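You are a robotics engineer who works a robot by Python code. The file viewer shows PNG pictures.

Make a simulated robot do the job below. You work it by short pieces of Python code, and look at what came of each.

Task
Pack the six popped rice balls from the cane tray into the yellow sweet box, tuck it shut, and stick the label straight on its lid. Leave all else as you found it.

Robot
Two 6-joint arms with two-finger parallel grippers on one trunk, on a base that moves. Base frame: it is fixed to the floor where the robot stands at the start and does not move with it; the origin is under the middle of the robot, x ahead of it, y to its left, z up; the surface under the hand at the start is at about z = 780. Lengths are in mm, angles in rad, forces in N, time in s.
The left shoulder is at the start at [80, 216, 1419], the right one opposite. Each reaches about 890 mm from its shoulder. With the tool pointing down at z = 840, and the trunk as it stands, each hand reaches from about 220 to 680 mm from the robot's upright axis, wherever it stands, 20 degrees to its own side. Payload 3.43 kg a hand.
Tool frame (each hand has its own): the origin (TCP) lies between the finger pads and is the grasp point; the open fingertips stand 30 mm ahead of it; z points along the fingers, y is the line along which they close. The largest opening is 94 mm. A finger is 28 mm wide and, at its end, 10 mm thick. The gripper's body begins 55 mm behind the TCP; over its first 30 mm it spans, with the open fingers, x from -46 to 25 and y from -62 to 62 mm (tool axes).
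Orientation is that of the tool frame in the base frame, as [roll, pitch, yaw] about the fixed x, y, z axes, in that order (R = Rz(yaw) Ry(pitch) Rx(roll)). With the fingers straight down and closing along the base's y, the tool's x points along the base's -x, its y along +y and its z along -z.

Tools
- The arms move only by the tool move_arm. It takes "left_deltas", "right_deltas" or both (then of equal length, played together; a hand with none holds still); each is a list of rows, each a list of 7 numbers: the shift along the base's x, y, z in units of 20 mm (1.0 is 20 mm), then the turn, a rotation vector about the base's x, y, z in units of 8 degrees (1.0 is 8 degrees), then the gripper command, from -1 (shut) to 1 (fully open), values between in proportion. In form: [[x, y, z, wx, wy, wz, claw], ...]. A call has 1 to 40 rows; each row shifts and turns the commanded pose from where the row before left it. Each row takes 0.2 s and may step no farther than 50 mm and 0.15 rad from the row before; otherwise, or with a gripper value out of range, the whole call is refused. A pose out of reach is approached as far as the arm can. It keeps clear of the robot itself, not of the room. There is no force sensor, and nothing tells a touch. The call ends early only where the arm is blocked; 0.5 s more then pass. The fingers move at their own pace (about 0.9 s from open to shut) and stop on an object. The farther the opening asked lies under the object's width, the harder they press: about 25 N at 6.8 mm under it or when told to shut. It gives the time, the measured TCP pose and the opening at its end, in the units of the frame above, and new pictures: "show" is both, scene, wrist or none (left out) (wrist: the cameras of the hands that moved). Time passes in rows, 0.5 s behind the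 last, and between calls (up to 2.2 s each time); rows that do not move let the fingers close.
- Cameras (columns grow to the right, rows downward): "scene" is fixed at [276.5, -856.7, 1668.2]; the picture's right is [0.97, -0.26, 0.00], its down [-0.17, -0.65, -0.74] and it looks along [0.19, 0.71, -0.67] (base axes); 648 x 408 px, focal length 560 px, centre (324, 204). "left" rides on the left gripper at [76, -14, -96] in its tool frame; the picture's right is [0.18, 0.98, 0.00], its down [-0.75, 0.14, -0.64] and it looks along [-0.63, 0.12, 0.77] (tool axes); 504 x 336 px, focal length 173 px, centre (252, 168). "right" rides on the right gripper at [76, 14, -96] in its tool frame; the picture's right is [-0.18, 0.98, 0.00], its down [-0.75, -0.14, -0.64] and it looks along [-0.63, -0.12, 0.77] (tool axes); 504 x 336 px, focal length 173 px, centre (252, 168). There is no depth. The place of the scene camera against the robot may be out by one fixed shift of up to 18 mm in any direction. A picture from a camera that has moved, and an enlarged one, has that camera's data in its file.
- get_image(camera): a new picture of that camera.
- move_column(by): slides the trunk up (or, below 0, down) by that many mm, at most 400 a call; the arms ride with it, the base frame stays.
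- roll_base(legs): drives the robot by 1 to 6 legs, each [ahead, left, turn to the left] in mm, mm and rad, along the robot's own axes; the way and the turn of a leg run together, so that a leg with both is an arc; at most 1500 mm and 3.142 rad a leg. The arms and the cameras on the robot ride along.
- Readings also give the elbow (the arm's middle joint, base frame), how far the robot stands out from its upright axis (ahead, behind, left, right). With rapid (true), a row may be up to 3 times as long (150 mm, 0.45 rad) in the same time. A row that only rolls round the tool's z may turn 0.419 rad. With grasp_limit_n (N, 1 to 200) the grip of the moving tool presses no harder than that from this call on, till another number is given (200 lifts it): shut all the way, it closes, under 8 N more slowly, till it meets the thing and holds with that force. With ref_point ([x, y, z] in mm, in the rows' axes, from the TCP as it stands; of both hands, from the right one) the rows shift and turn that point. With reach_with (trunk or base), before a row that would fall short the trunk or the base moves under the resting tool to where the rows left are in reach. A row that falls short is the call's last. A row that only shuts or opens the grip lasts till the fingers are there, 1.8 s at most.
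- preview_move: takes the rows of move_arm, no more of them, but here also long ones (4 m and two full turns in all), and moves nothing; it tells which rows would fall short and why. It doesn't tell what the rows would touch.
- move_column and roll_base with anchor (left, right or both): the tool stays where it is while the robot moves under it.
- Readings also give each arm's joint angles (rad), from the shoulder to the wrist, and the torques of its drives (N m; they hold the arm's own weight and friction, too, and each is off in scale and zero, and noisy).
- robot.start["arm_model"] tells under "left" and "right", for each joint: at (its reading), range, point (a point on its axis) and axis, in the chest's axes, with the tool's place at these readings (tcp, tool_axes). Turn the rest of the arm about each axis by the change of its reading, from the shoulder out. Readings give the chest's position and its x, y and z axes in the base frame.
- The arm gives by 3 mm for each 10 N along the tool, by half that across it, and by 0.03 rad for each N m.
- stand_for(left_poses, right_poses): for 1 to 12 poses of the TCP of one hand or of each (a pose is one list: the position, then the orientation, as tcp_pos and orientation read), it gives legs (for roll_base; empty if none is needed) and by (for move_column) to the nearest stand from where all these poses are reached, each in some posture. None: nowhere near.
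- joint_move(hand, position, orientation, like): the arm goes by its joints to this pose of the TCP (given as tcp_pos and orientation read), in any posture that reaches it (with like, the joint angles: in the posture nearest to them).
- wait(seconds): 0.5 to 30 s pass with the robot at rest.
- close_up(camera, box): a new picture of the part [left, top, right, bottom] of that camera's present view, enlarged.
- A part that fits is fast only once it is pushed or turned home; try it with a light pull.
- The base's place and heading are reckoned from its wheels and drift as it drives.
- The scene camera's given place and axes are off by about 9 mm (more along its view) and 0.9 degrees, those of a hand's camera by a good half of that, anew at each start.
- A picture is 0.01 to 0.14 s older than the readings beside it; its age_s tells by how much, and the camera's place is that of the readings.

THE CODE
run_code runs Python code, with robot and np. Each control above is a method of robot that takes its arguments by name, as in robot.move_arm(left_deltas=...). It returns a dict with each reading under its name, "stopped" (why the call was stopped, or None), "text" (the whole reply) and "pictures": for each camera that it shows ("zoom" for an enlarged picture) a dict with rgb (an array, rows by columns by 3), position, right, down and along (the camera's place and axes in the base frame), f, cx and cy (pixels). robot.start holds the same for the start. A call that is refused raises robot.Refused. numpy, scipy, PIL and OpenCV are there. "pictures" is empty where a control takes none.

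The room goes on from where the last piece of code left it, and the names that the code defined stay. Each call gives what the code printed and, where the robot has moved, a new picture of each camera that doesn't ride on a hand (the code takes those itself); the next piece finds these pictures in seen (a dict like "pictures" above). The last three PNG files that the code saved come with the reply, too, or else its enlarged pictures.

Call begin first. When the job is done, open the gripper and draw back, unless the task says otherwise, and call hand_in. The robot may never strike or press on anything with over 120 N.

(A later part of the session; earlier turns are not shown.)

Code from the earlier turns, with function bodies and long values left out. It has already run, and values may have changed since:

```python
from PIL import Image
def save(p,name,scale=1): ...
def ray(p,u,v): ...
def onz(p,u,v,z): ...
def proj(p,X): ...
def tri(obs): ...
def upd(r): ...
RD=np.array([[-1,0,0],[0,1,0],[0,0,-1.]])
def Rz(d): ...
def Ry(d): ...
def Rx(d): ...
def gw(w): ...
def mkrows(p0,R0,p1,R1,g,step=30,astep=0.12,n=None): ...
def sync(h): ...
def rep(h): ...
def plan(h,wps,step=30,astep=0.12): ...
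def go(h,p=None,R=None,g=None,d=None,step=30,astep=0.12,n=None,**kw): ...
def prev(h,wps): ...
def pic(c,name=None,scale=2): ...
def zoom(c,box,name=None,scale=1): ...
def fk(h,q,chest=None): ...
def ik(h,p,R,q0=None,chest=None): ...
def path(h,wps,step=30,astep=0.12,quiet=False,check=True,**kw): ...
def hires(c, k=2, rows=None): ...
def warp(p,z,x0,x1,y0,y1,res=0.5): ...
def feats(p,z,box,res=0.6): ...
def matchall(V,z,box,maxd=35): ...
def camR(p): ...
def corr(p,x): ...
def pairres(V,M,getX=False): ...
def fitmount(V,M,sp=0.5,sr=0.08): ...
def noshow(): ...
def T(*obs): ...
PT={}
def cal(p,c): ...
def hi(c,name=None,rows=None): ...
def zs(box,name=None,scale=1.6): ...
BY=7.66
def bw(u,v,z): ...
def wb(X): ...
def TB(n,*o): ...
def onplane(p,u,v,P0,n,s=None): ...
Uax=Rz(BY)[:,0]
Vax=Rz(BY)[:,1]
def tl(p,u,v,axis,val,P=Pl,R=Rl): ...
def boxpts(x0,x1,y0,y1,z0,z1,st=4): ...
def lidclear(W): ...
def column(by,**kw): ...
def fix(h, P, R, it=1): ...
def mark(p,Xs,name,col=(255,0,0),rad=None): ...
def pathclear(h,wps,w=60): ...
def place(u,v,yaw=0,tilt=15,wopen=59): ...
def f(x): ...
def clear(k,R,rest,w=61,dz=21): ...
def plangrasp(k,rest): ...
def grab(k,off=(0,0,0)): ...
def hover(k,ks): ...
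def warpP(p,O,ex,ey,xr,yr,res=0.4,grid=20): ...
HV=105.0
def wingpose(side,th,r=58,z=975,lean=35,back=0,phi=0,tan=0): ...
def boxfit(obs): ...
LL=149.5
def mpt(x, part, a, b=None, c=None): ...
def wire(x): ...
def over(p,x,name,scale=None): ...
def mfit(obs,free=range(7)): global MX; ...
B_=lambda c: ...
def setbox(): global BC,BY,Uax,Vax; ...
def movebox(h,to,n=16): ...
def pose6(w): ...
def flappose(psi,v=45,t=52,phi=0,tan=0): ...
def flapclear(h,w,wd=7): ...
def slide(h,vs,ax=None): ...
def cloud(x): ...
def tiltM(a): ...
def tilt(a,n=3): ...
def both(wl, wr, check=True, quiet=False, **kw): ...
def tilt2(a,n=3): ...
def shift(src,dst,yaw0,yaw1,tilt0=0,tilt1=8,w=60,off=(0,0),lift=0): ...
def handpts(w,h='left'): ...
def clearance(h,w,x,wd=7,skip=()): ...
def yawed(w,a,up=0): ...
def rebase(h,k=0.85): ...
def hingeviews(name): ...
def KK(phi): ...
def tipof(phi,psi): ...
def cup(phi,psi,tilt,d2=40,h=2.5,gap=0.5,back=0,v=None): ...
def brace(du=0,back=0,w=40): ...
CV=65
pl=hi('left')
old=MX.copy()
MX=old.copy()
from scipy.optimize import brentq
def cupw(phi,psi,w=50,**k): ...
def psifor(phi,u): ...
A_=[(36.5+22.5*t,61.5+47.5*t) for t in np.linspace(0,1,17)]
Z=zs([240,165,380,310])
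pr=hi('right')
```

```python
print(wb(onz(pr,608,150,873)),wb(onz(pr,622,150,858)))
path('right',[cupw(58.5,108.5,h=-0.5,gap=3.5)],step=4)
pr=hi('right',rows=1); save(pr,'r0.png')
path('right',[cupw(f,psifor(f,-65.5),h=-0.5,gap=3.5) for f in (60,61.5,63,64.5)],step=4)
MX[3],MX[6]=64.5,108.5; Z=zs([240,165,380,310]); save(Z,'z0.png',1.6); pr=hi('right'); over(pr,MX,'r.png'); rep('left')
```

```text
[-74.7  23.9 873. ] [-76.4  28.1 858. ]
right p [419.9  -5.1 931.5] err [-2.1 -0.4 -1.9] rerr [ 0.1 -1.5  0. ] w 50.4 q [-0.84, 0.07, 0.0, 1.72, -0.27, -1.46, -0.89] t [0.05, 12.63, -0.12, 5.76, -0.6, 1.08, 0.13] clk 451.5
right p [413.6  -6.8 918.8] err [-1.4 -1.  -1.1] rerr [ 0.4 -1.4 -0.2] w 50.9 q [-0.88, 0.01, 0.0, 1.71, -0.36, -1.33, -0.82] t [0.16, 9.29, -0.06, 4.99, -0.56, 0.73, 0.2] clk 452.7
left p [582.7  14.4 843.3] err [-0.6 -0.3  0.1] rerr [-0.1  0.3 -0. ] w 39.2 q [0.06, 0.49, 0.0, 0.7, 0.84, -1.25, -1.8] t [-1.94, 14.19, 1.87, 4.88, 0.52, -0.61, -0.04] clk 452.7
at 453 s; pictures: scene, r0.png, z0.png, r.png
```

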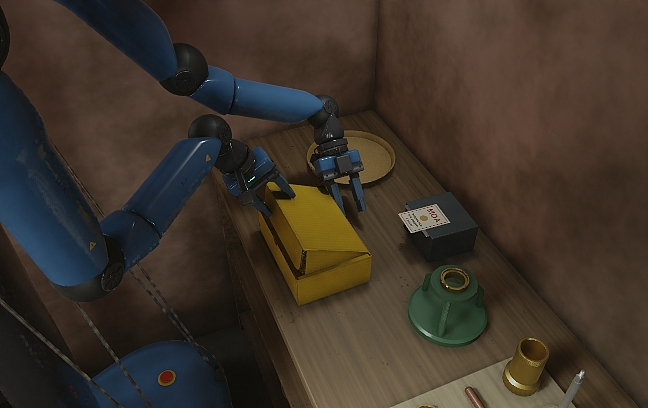

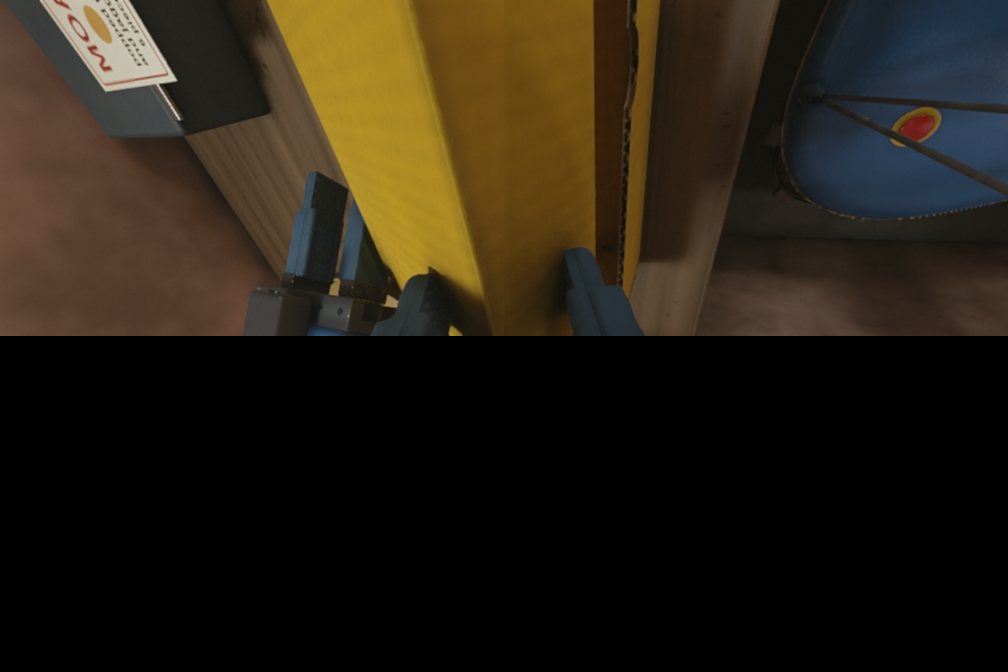

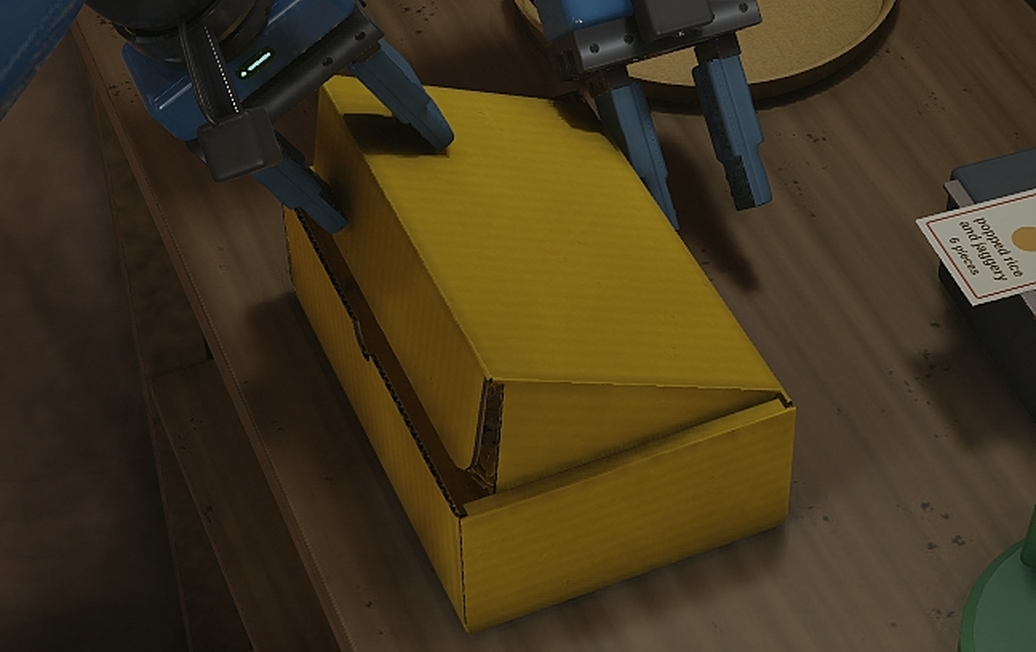

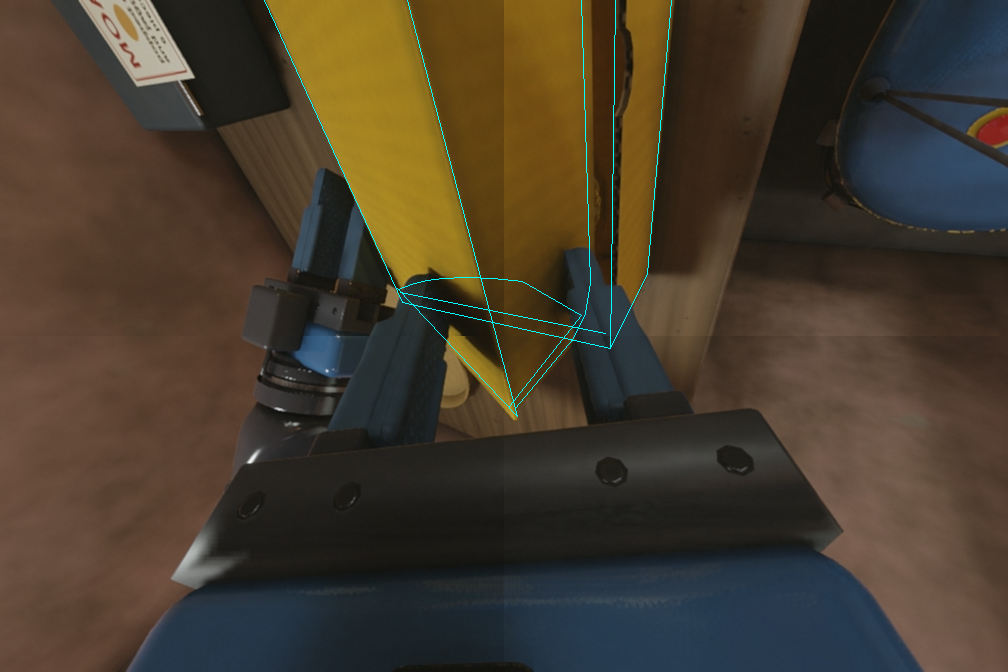

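```python
path('right',[cupw(f,psifor(f,-66.5),h=-0.5,gap=3.0) for f in (66,67.5,69)],step=4)
def press(phi,tilt,d1=38,h=2.0,w=50,v=None):
    f=np.radians(phi); t=np.radians(tilt)
    P1=KK(phi)+d1*np.array([np.sin(f),-np.cos(f)])+h*np.array([np.cos(f),np.sin(f)])
    c=P1-w/2*np.array([np.cos(t),np.sin(t)])-30*np.array([np.sin(t),-np.cos(t)])
    return dict(p=bw(c[0],CV if v is None else v,c[1]),R=Rz(BY)@Ry(-tilt)@Rz(90)@RD)
c=cupw(69,psifor(69,-66.5),h=-0.5,gap=3.0); print(c['tilt'],c['d1'])
path('right',[press(69.5,c['tilt']-3,c['d1']),press(70.5,c['tilt']-8,c['d1']),press(71.5,c['tilt']-15,c['d1']),press(72.5,10,c['d1']),press(73,3,c['d1'])],step=4,astep=0.06); D1=c['d1']
MX[3],MX[6]=73,104; Z=zs([240,165,380,310]); save(Z,'z0.png',1.6); pr=hi('right'); over(pr,MX,'r.png'); rep('left')
```

```text
right p [408.8  -8.  906.6] err [-1.  -1.5 -2.8] rerr [ 0.2 -1.5 -0.3] w 50.9 q [-0.92, -0.02, 0.0, 1.69, -0.44, -1.24, -0.74] t [0.02, 8.63, 0.01, 5.96, -0.42, 0.56, 0.12] clk 453.7
33.13209379814723 41.73955074733009
right p [417.6  -7.9 917.7] err [-0.2 -2.6 -1.4] rerr [ 0.2 -1.5 -0. ] w 50.0 q [-0.74, 0.22, 0.0, 1.54, -0.04, -1.7, -0.98] t [-0.45, 12.24, -0.11, 4.64, -0.16, 0.01, 0.23] clk 456.5
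left p [582.3  14.4 842.9] err [-1.  -0.3 -0.3] rerr [-0.1  0.2 -0.1] w 39.9 q [0.06, 0.48, 0.0, 0.7, 0.84, -1.25, -1.8] t [-1.17, 16.08, 1.77, 5.86, 0.7, -0.18, -0.02] clk 456.5
at 456 s; pictures: scene, z0.png, r.png
```

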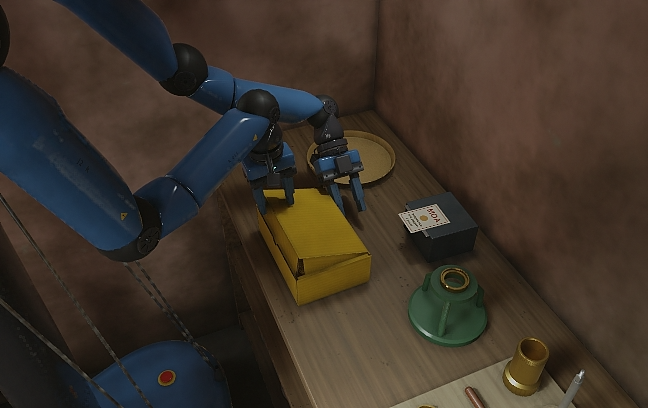

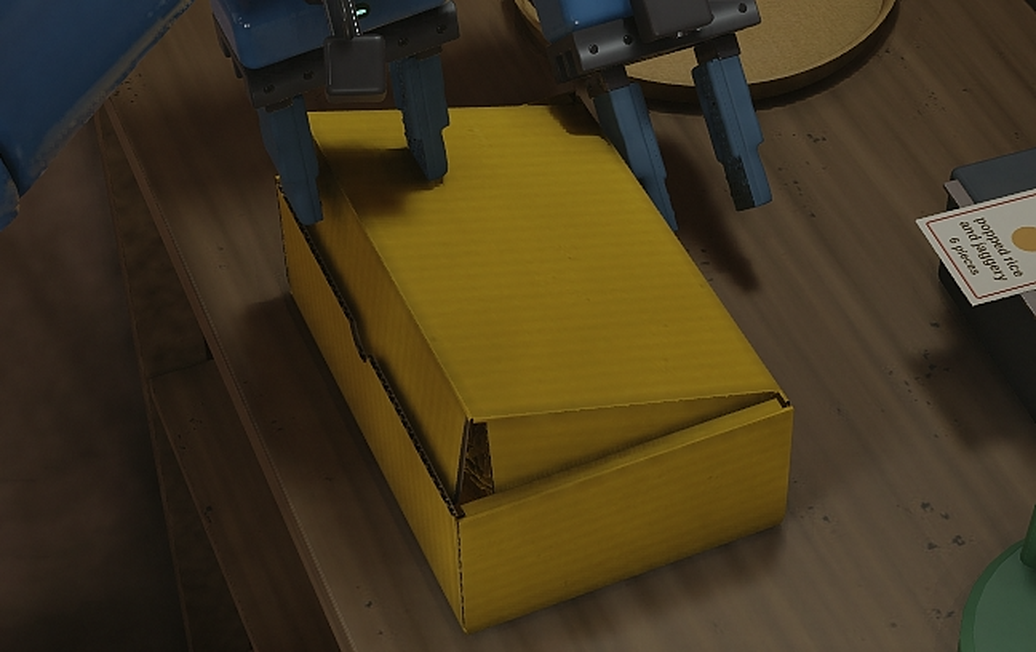

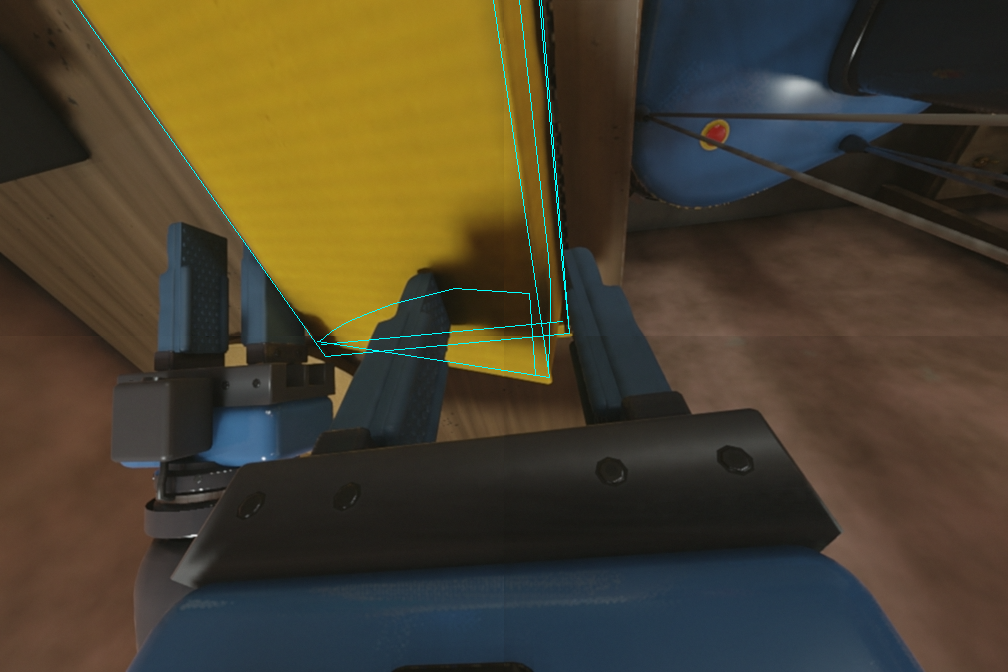

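```python
sync('right')
for f,t in [(75,0),(78,-3),(81,-5),(84,-6),(86,-6),(88,-6)]:
    path('right',[press(f,t,D1,h=2.5)],step=4,astep=0.05)
Z=zs([240,165,380,310]); save(Z,'z0.png',1.6); pr=hi('right','r.png')
```

```text
right p [418.2  -4.7 918. ] err [-0.1  0.5  0.7] rerr [ 0.2 -0.2 -0.2] w 50.0 q [-0.73, 0.26, 0.0, 1.49, 0.0, -1.74, -0.99] t [-0.83, 12.41, -0.05, 4.97, 0.32, 0.0, 0.19] clk 457.1
right p [418.5  -4.9 914.5] err [0.  0.3 1.4] rerr [ 0.2 -0.2 -0.3] w 50.3 q [-0.71, 0.29, 0.0, 1.44, 0.03, -1.76, -1.0] t [-0.63, 13.11, -0.13, 4.78, 0.47, -0.14, 0.12] clk 457.8
right p [417.1  -4.1 908.1] err [-1.3  1.1 -0.3] rerr [ 0.  -0.2 -0.2] w 49.9 q [-0.71, 0.3, 0.0, 1.4, 0.04, -1.77, -1.0] t [-0.26, 13.89, 0.02, 4.86, 0.33, -0.09, 0.13] clk 458.5
right p [418.3  -4.6 903.3] err [0.2 0.7 0.1] rerr [ 0.3 -0.4 -0.2] w 49.5 q [-0.7, 0.31, 0.0, 1.37, 0.06, -1.76, -1.01] t [-0.23, 14.3, -0.19, 5.07, -0.01, 0.16, 0.19] clk 459.1
right p [416.4  -4.4 899.6] err [-1.3  0.9  0.1] rerr [-0.1  0.  -0.2] w 49.6 q [-0.7, 0.31, 0.0, 1.35, 0.06, -1.75, -1.01] t [-0.42, 14.24, 0.07, 5.33, -0.15, 0.03, 0.17] clk 459.8
right p [416.9  -4.5 894.9] err [-0.6  0.9 -0.8] rerr [ 0.2 -0.3 -0.1] w 49.8 q [-0.7, 0.31, 0.0, 1.34, 0.05, -1.74, -1.01] t [-0.01, 14.22, -0.19, 4.76, -0.02, 0.15, 0.16] clk 460.4
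at 460 s; pictures: scene, z0.png, r.png
```

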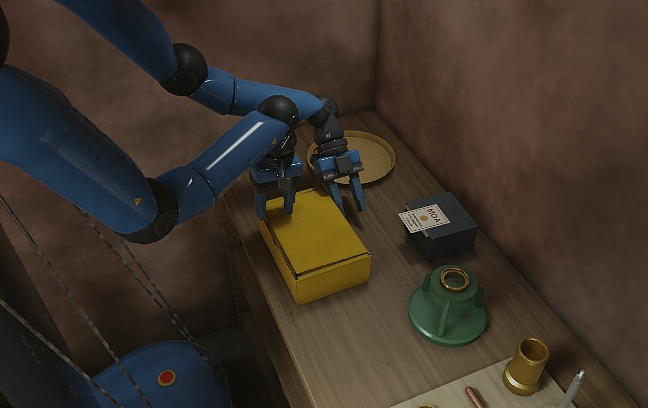

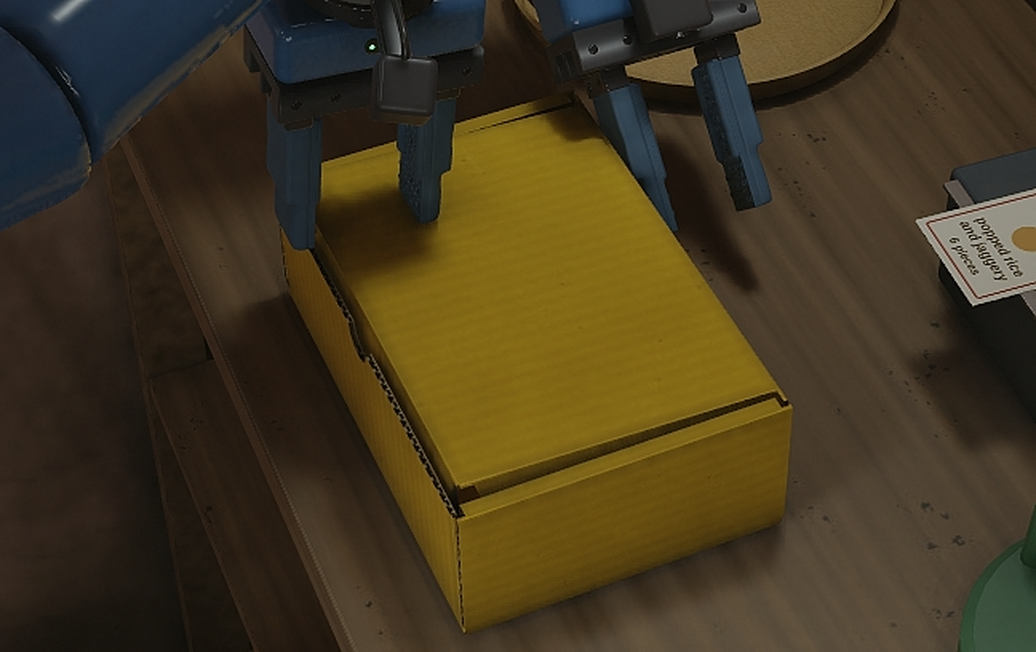

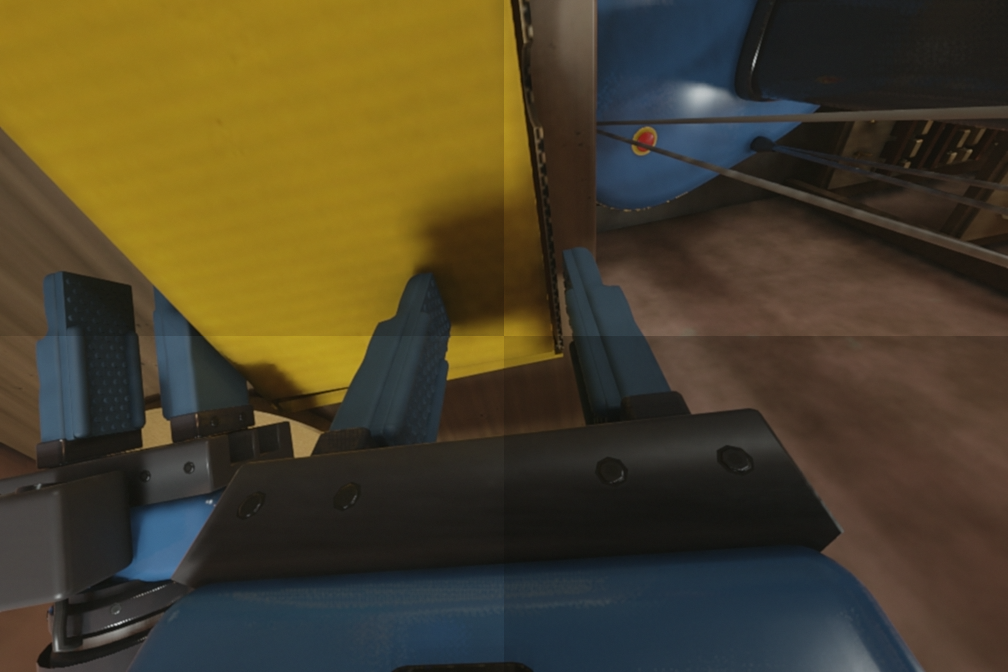

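```python
ims=[]
for f in (89,90,91,92):
    path('right',[press(f,-6,D1,h=2.5),dict(n=2)],step=4,astep=0.05); ims.append(zs([280,235,380,298])['rgb'])
Image.fromarray(np.vstack([np.hstack(ims[:2]),np.hstack(ims[2:])])).save('c.png')
```

```text
right p [416.6  -4.6 893.7] err [-0.8  0.8 -0.1] rerr [ 0.2 -0.3 -0.1] w 49.9 q [-0.7, 0.31, 0.0, 1.34, 0.05, -1.73, -1.01] t [-0.06, 14.44, -0.08, 5.04, -0.04, 0.08, 0.16] clk 461.1
right p [417.2  -4.4 892.5] err [-0.1  1.   0.6] rerr [ 0.2 -0.3 -0.1] w 49.9 q [-0.7, 0.31, 0.0, 1.33, 0.05, -1.73, -1.01] t [-0.27, 14.51, -0.13, 5.05, 0.0, 0.09, 0.19] clk 461.8
right p [417.6  -4.8 888.8] err [ 0.3  0.6 -1.3] rerr [ 0.2 -0.3 -0.1] w 49.9 q [-0.7, 0.31, 0.0, 1.32, 0.05, -1.72, -1.01] t [-0.23, 14.54, -0.02, 4.85, -0.01, 0.13, 0.19] clk 462.5
right p [417.2  -4.1 889.1] err [-0.1  1.3  0.9] rerr [ 0.2 -0.3 -0.1] w 49.9 q [-0.7, 0.31, 0.0, 1.32, 0.05, -1.71, -1.01] t [-0.06, 14.62, -0.01, 4.93, 0.03, 0.08, 0.17] clk 463.2
at 463 s; pictures: scene, c.png
```

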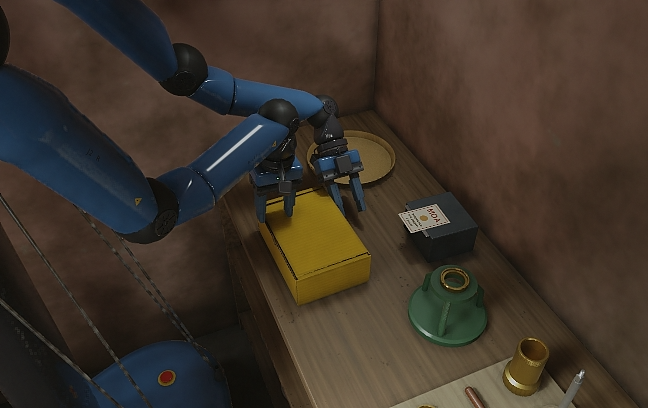

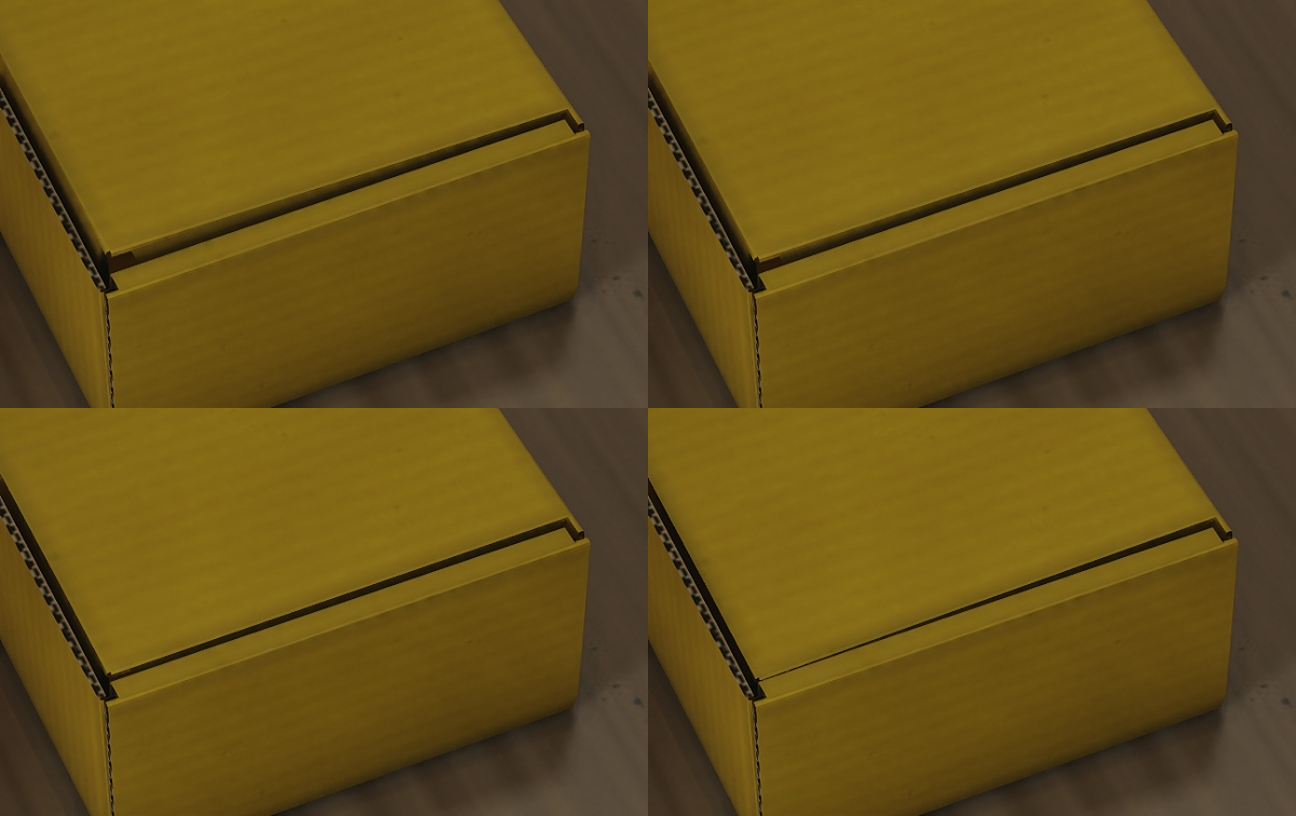

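```python
ims=[]
path('right',[press(93,-6,D1,h=2.5),dict(n=3)],step=4); ims.append(zs([280,235,380,298])['rgb'])
path('right',[dict(d=[0,0,12],step=3),dict(d=[0,0,30],step=15)]); ims.append(zs([280,235,380,298])['rgb'])
upd(robot.wait(seconds=8)); ims.append(zs([280,235,380,298])['rgb'])
path('left',[brace(du=10),brace(du=14,back=110)],step=15); ims.append(zs([280,235,380,298])['rgb'])
Image.fromarray(np.vstack([np.hstack(ims[:2]),np.hstack(ims[2:])])).save('c.png')
pl=hi('left','l.png')
```

```text
right p [418.3  -4.5 887.8] err [1.  0.9 1.5] rerr [ 0.1 -0.4 -0.3] w 49.6 q [-0.7, 0.31, 0.0, 1.31, 0.05, -1.71, -1.01] t [-0.2, 13.61, -0.06, 4.75, 0.05, 0.21, 0.17] clk 464.1
right p [416.7  -4.4 929.8] err [-0.6  1.   1.5] rerr [ 0.1 -0.2 -0.3] w 49.8 q [-0.7, 0.31, 0.0, 1.44, 0.06, -1.84, -1.0] t [-0.3, 15.68, 0.06, 5.3, 0.09, -0.09, 0.18] clk 465.7
left p [582.8  95.1 919.5] err [-0.1  0.5 -1.5] rerr [-0.1  0.2 -0.1] w 39.9 q [0.22, 0.41, 0.0, 1.08, 0.78, -1.57, -1.68] t [-0.64, 15.26, 1.8, 6.94, 0.78, -0.15, -0.01] clk 476.0
at 476 s; pictures: scene, c.png, l.png
```

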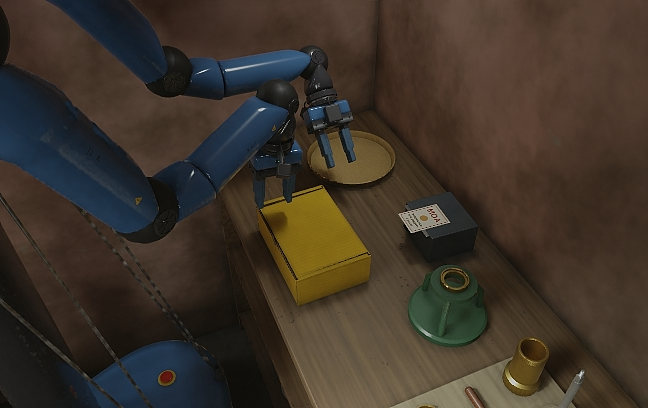

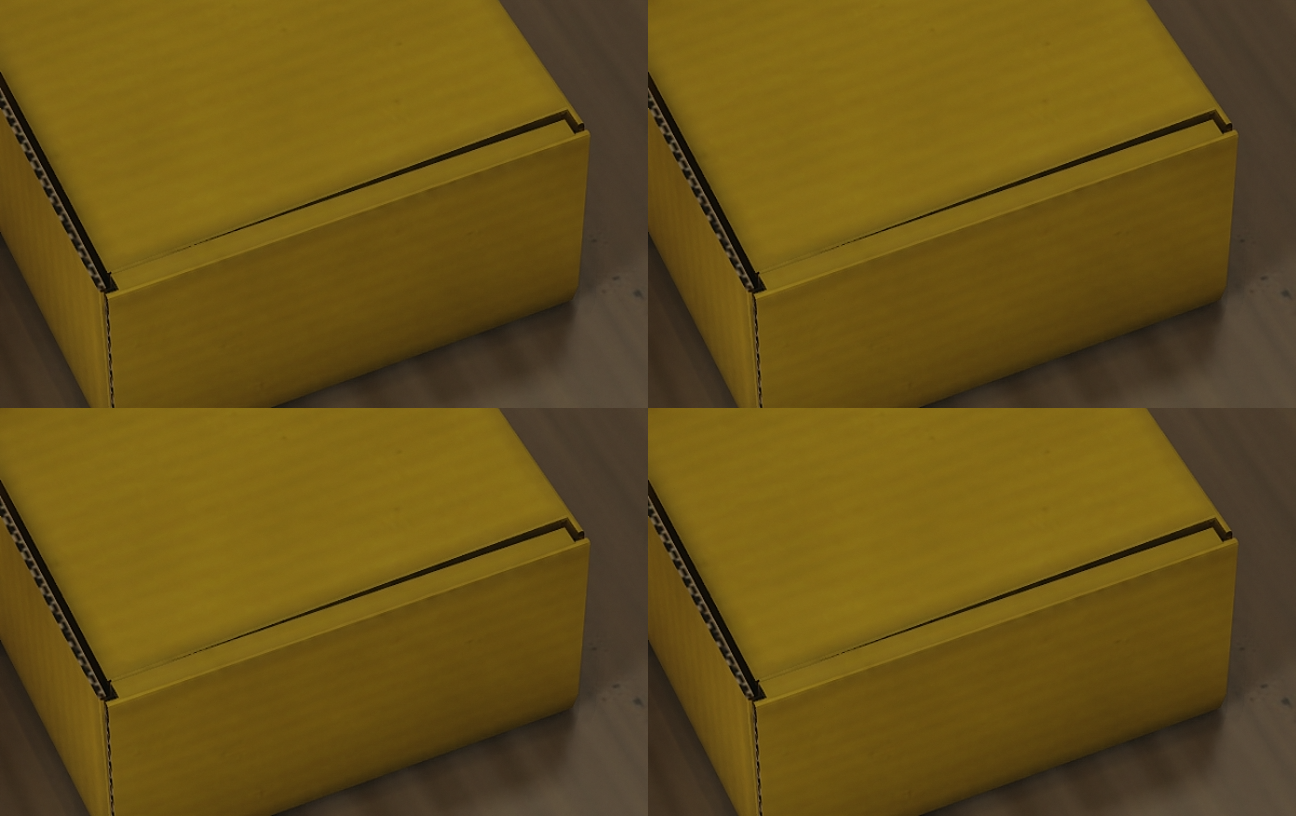

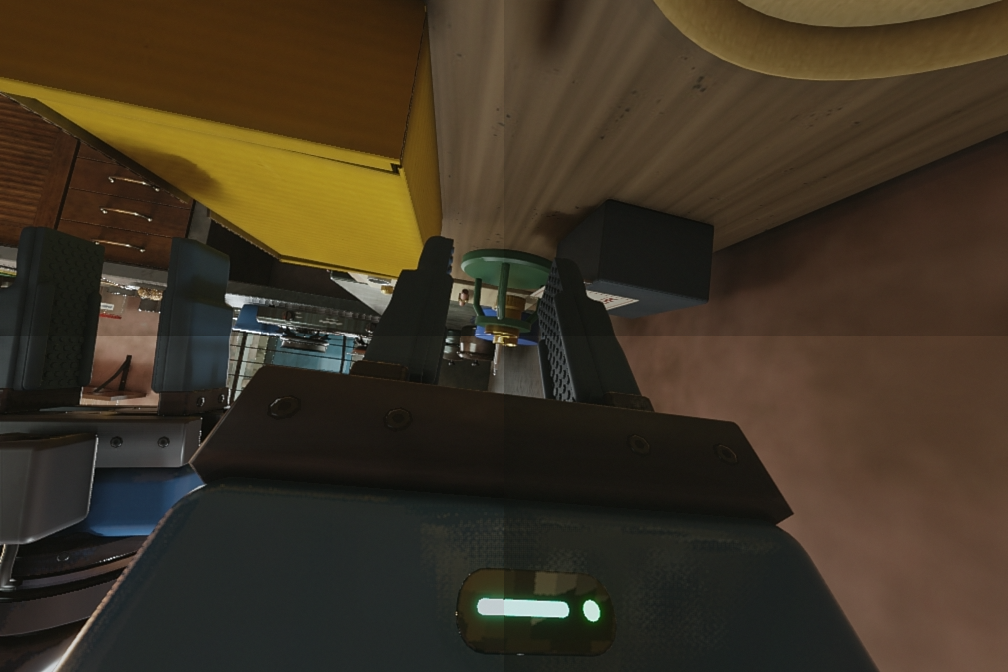

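```python
MX[3:]=[91.5,90,90,90]
go('right',p=bw(-60,-200,960),R=Rz(BY+45)@Ry(-15)@RD,quiet=True)
go('right',p=[330,-480,980],R=RD)
go('left',p=bw(170,60,930),R=Rz(BY-80)@Ry(-35)@RD,g=1)
K1=hi('left','k1.png'); z=cal(zoom('left',[200,90,330,177]),'left'); save(z,'k2.png',2); K1z=z
K0=zs([385,180,493,270],'k0.png')
```

```text
right p [ 331.  -480.2  979.5] err [ 1.  -0.2 -0.5] rerr [ 0.1 -0.2  0.1] w 49.8 q [0.62, -0.1, 0.0, 2.12, 0.0, -2.02, -0.62] t [-0.56, 6.21, -0.13, 5.59, -0.03, 0.12, 0.13] clk 480.7
left p [635.   23.5 929.5] err [-2.7  0.5 -0.5] rerr [ 0.  -0.3  0. ] w 93.8 q [0.01, 0.47, 0.0, 1.08, 0.59, -1.38, -1.32] t [-0.86, 16.72, 1.8, 7.16, 0.59, 0.19, -0.04] clk 482.6
at 483 s; pictures: scene, k1.png, k2.png, k0.png
```

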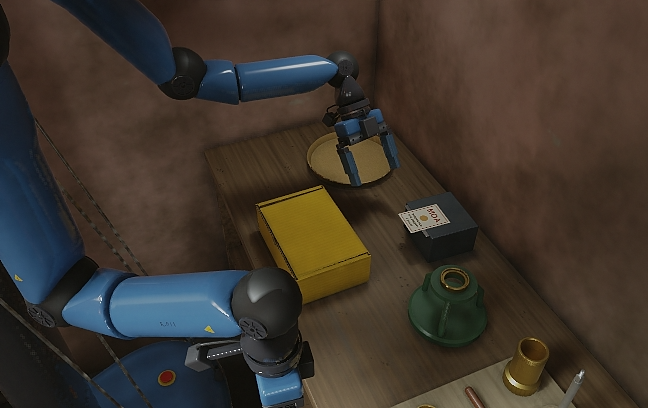

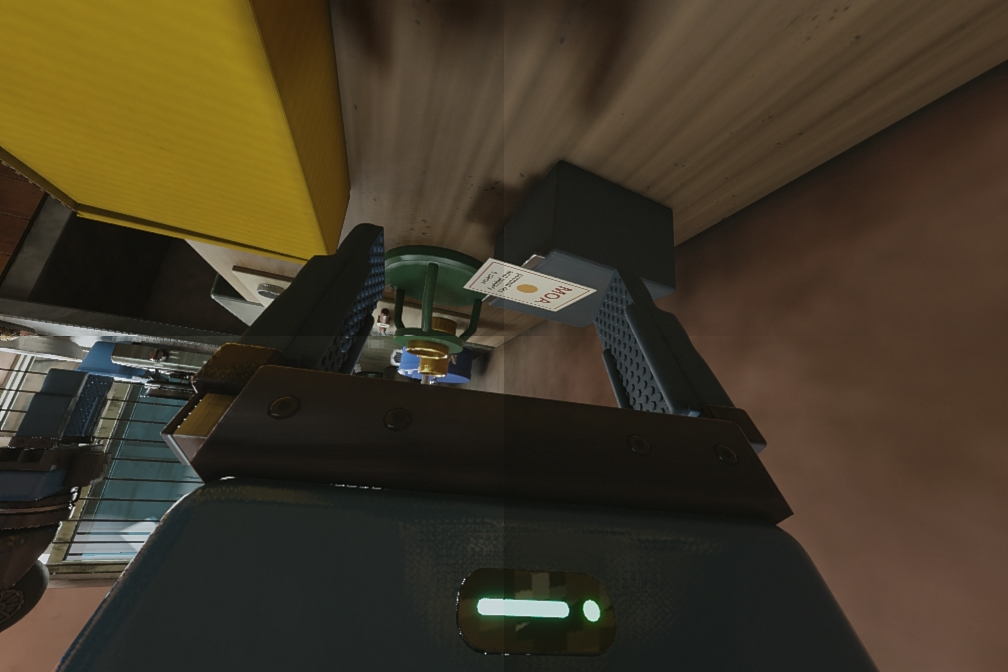

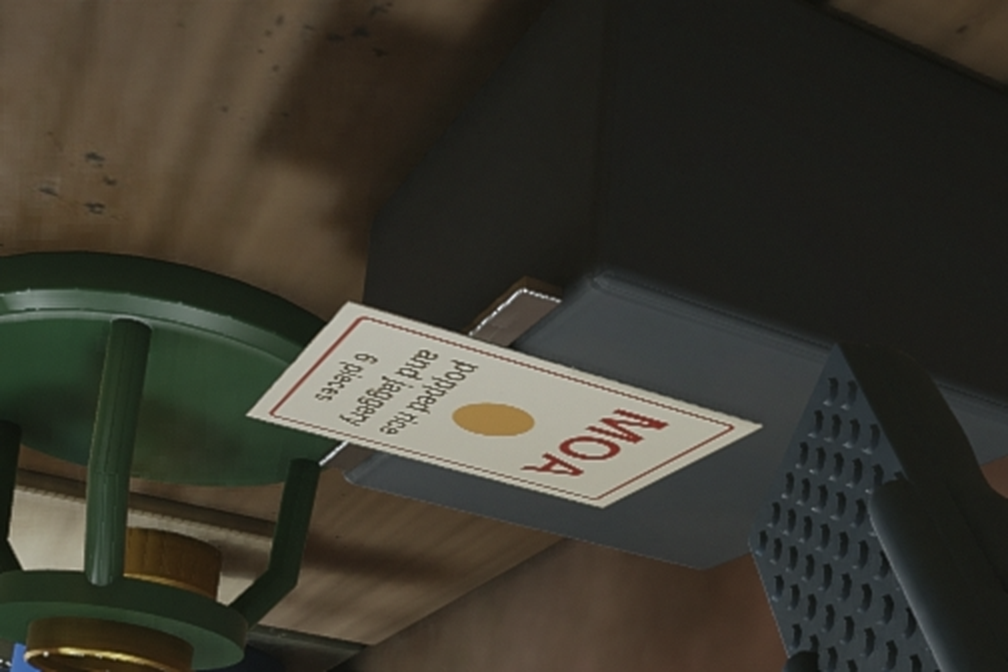

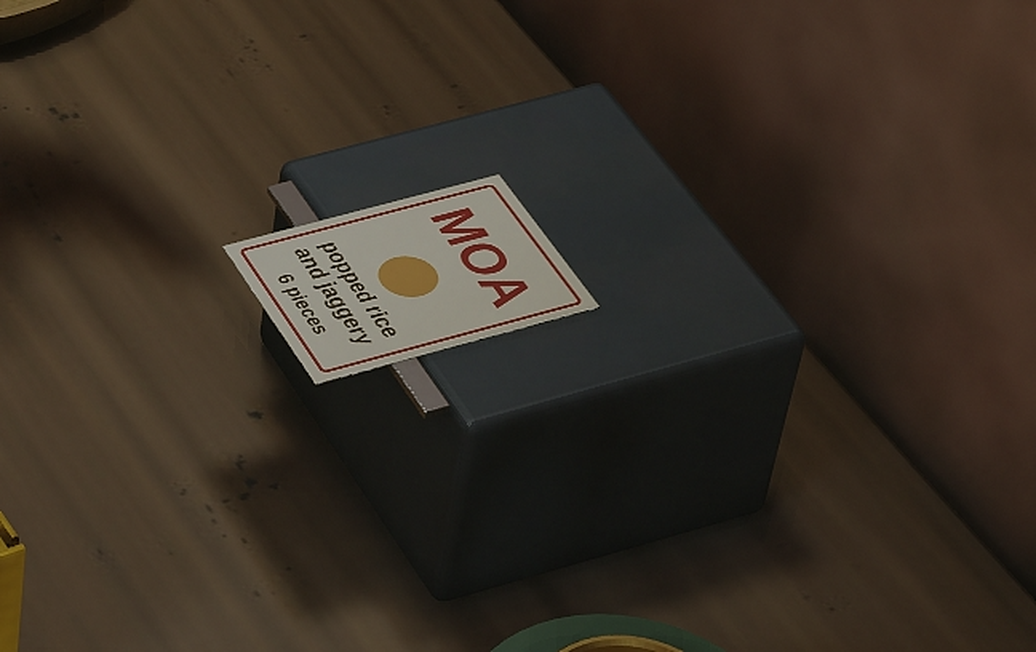

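```python
path('left',[dict(p=bw(130,0,950),R=Rz(BY-40)@Ry(-25)@RD),dict(p=bw(150,-50,935),R=Rz(BY-5)@Ry(-20)@RD)])
K2=hi('left'); c=proj(K2,(PT['labFR']+PT['labBL'])/2)/2; K2z=cal(zoom('left',[c[0]-66,c[1]-44,c[0]+66,c[1]+44]),'left'); save(K2z,'k2.png',2)
```

```text
left p [631.9 -88.4 934.2] err [-2.6  0.4 -0.8] rerr [0.1 0.  0.1] w 93.8 q [-0.43, 0.51, 0.0, 1.12, -0.17, -1.32, 0.51] t [-1.11, 17.29, 1.86, 7.41, -0.24, 0.35, -0.06] clk 485.4
at 485 s; pictures: scene, k2.png
```

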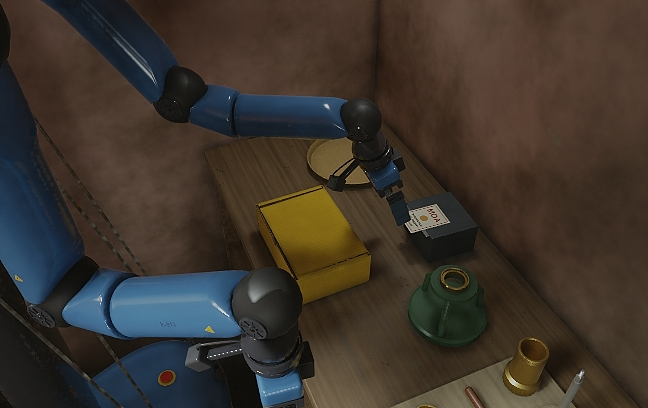

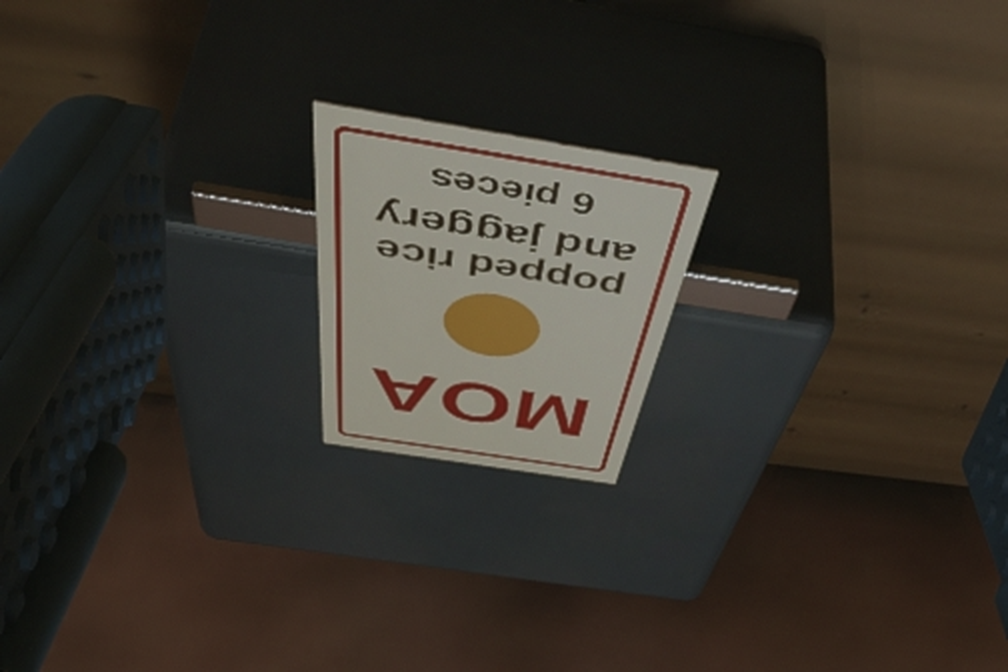

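```python
LB={}
for n,a,b,c in [('FL',(349,301),(719,170),(223,245)),('FR',(247,414),(313,100),(316,384)),('BL',(762,426),(615,484),(499,175)),('BR',(604,507),(324,443),(599,306)),('barL',(524,290),(798,292),(270,186)),('barR',(320,463),(193,193),(427,412)),('dFL',(597,277),(831,326),(284,166))]:
    X,r=T((K1z,*a),(K2z,*b)); LB[n]=X; print(n,X,wb(X),r, onz(K0,c[0]/1.6,c[1]/1.6,X[2])-X)
lu=(LB['BL']+LB['BR']-LB['FL']-LB['FR'])/2; lv=(LB['FL']+LB['BL']-LB['FR']-LB['BR'])/2
print(lu,np.linalg.norm(lu),np.degrees(np.arctan2(lu[1],lu[0])),lv,np.linalg.norm(lv),np.degrees(np.arctan2(-lv[0],lv[1])))
```

```text
FL [666.6 -67.4 855.2] [185.  -33.7 855.2] [array([-0.9, -1.4]), array([-0.6,  1.9])] [0.3 3.3 0. ]
FR [ 670.9 -126.9  855.5] [180.4 -93.1 855.5] [array([-0.6, -0.9]), array([-0.4,  1.6])] [0.4 2.1 0. ]
BL [756.2 -60.5 855.5] [274.6 -40.3 855.5] [array([-0.6, -1.4]), array([-0.3,  1.4])] [-0.1  2.2  0. ]
BR [ 760.8 -119.9  855.6] [270.3 -99.7 855.6] [array([-0.5, -1.2]), array([-0.3,  1.5])] [-0.1  2.3  0. ]
barL [689.5 -46.1 854.4] [210.8 -16.1 854.4] [array([-0.9, -1.6]), array([-0.5,  1.8])] [0.3 2.8 0. ]
barR [ 696.4 -144.2  854.8] [ 202.9 -114.1  854.8] [array([-0.4, -0.6]), array([-0.2,  1. ])] [0.8 1.6 0. ]
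dFL [697.8 -36.8 853. ] [220.4  -8.2 853. ] [array([-1.1, -2.1]), array([-0.6,  2.2])] [-0.1  2.   0. ]
[89.7  6.9  0.2] 89.97050825191086 4.423265354111325 [-4.5 59.4 -0.2] 59.56133166633797 4.325968309606094
at 485 s; pictures: none, as the robot has not moved
```

```python
go('left',p=bw(120,200,980),R=Rz(BY-60)@Ry(-20)@RD,quiet=True)
Rp=Rz(BY+90)@RD
path('right',[dict(p=[420,-380,950],R=Rz(BY+50)@RD,g=1),dict(p=bw(0,-150,900),R=Rp)])
pr=hi('right'); over(pr,MX,'r.png')
rebase('right'); go('right',p=bw(0,-145,834),step=15)
vs=[2,3,4,5,6]+[7]*13+[6,4,3,2,1]; print(sum(vs))
path('right',[dict(d=Vax*v,n=1) for v in vs])
path('right',[dict(d=-Vax*10,step=5),dict(d=[0,0,90])])
BCs=MX[:3].copy(); MX[:2]+=Vax[:2]*(sum(vs)-12.5); setbox()
pr=hi('right'); over(pr,MX,'r2.png'); Z=zs([220,120,400,300]); over(Z,MX,'z.png')
```

```text
right p [ 500.  -209.9  899.6] err [-1.2  0.2 -0.4] rerr [ 0.4  0.  -0.2] w 93.5 q [-0.22, 0.2, 0.0, 1.51, 0.0, -1.71, -1.5] t [0.1, 12.59, -0.05, 5.83, 0.09, 0.12, 0.18] clk 491.6
right p [ 501.3 -203.5  834.3] err [0.9 1.7 0.3] rerr [ 0.5  0.  -0.4] w 93.5 q [-0.23, 0.22, 0.0, 1.28, 0.01, -1.5, -1.49] t [-0.31, 13.1, -0.09, 5.46, -0.02, 0.14, 0.19] clk 493.1
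127
right p [482.4 -79.6 834.8] err [1.  0.  0.8] rerr [ 0.5  0.  -0.4] w 93.5 q [-0.51, 0.31, 0.0, 1.16, 0.0, -1.46, -1.21] t [-0.65, 15.17, -0.06, 5.15, 0.12, 0.09, 0.19] clk 497.9
right p [482.9 -88.8 923.4] err [ 0.   0.7 -0.6] rerr [ 0.5 -0.  -0.4] w 93.5 q [-0.49, 0.27, 0.0, 1.49, 0.0, -1.76, -1.23] t [-0.43, 15.02, -0.13, 5.26, 0.04, 0.05, 0.2] clk 499.4
at 499 s; pictures: scene, r.png, r2.png, z.png
```

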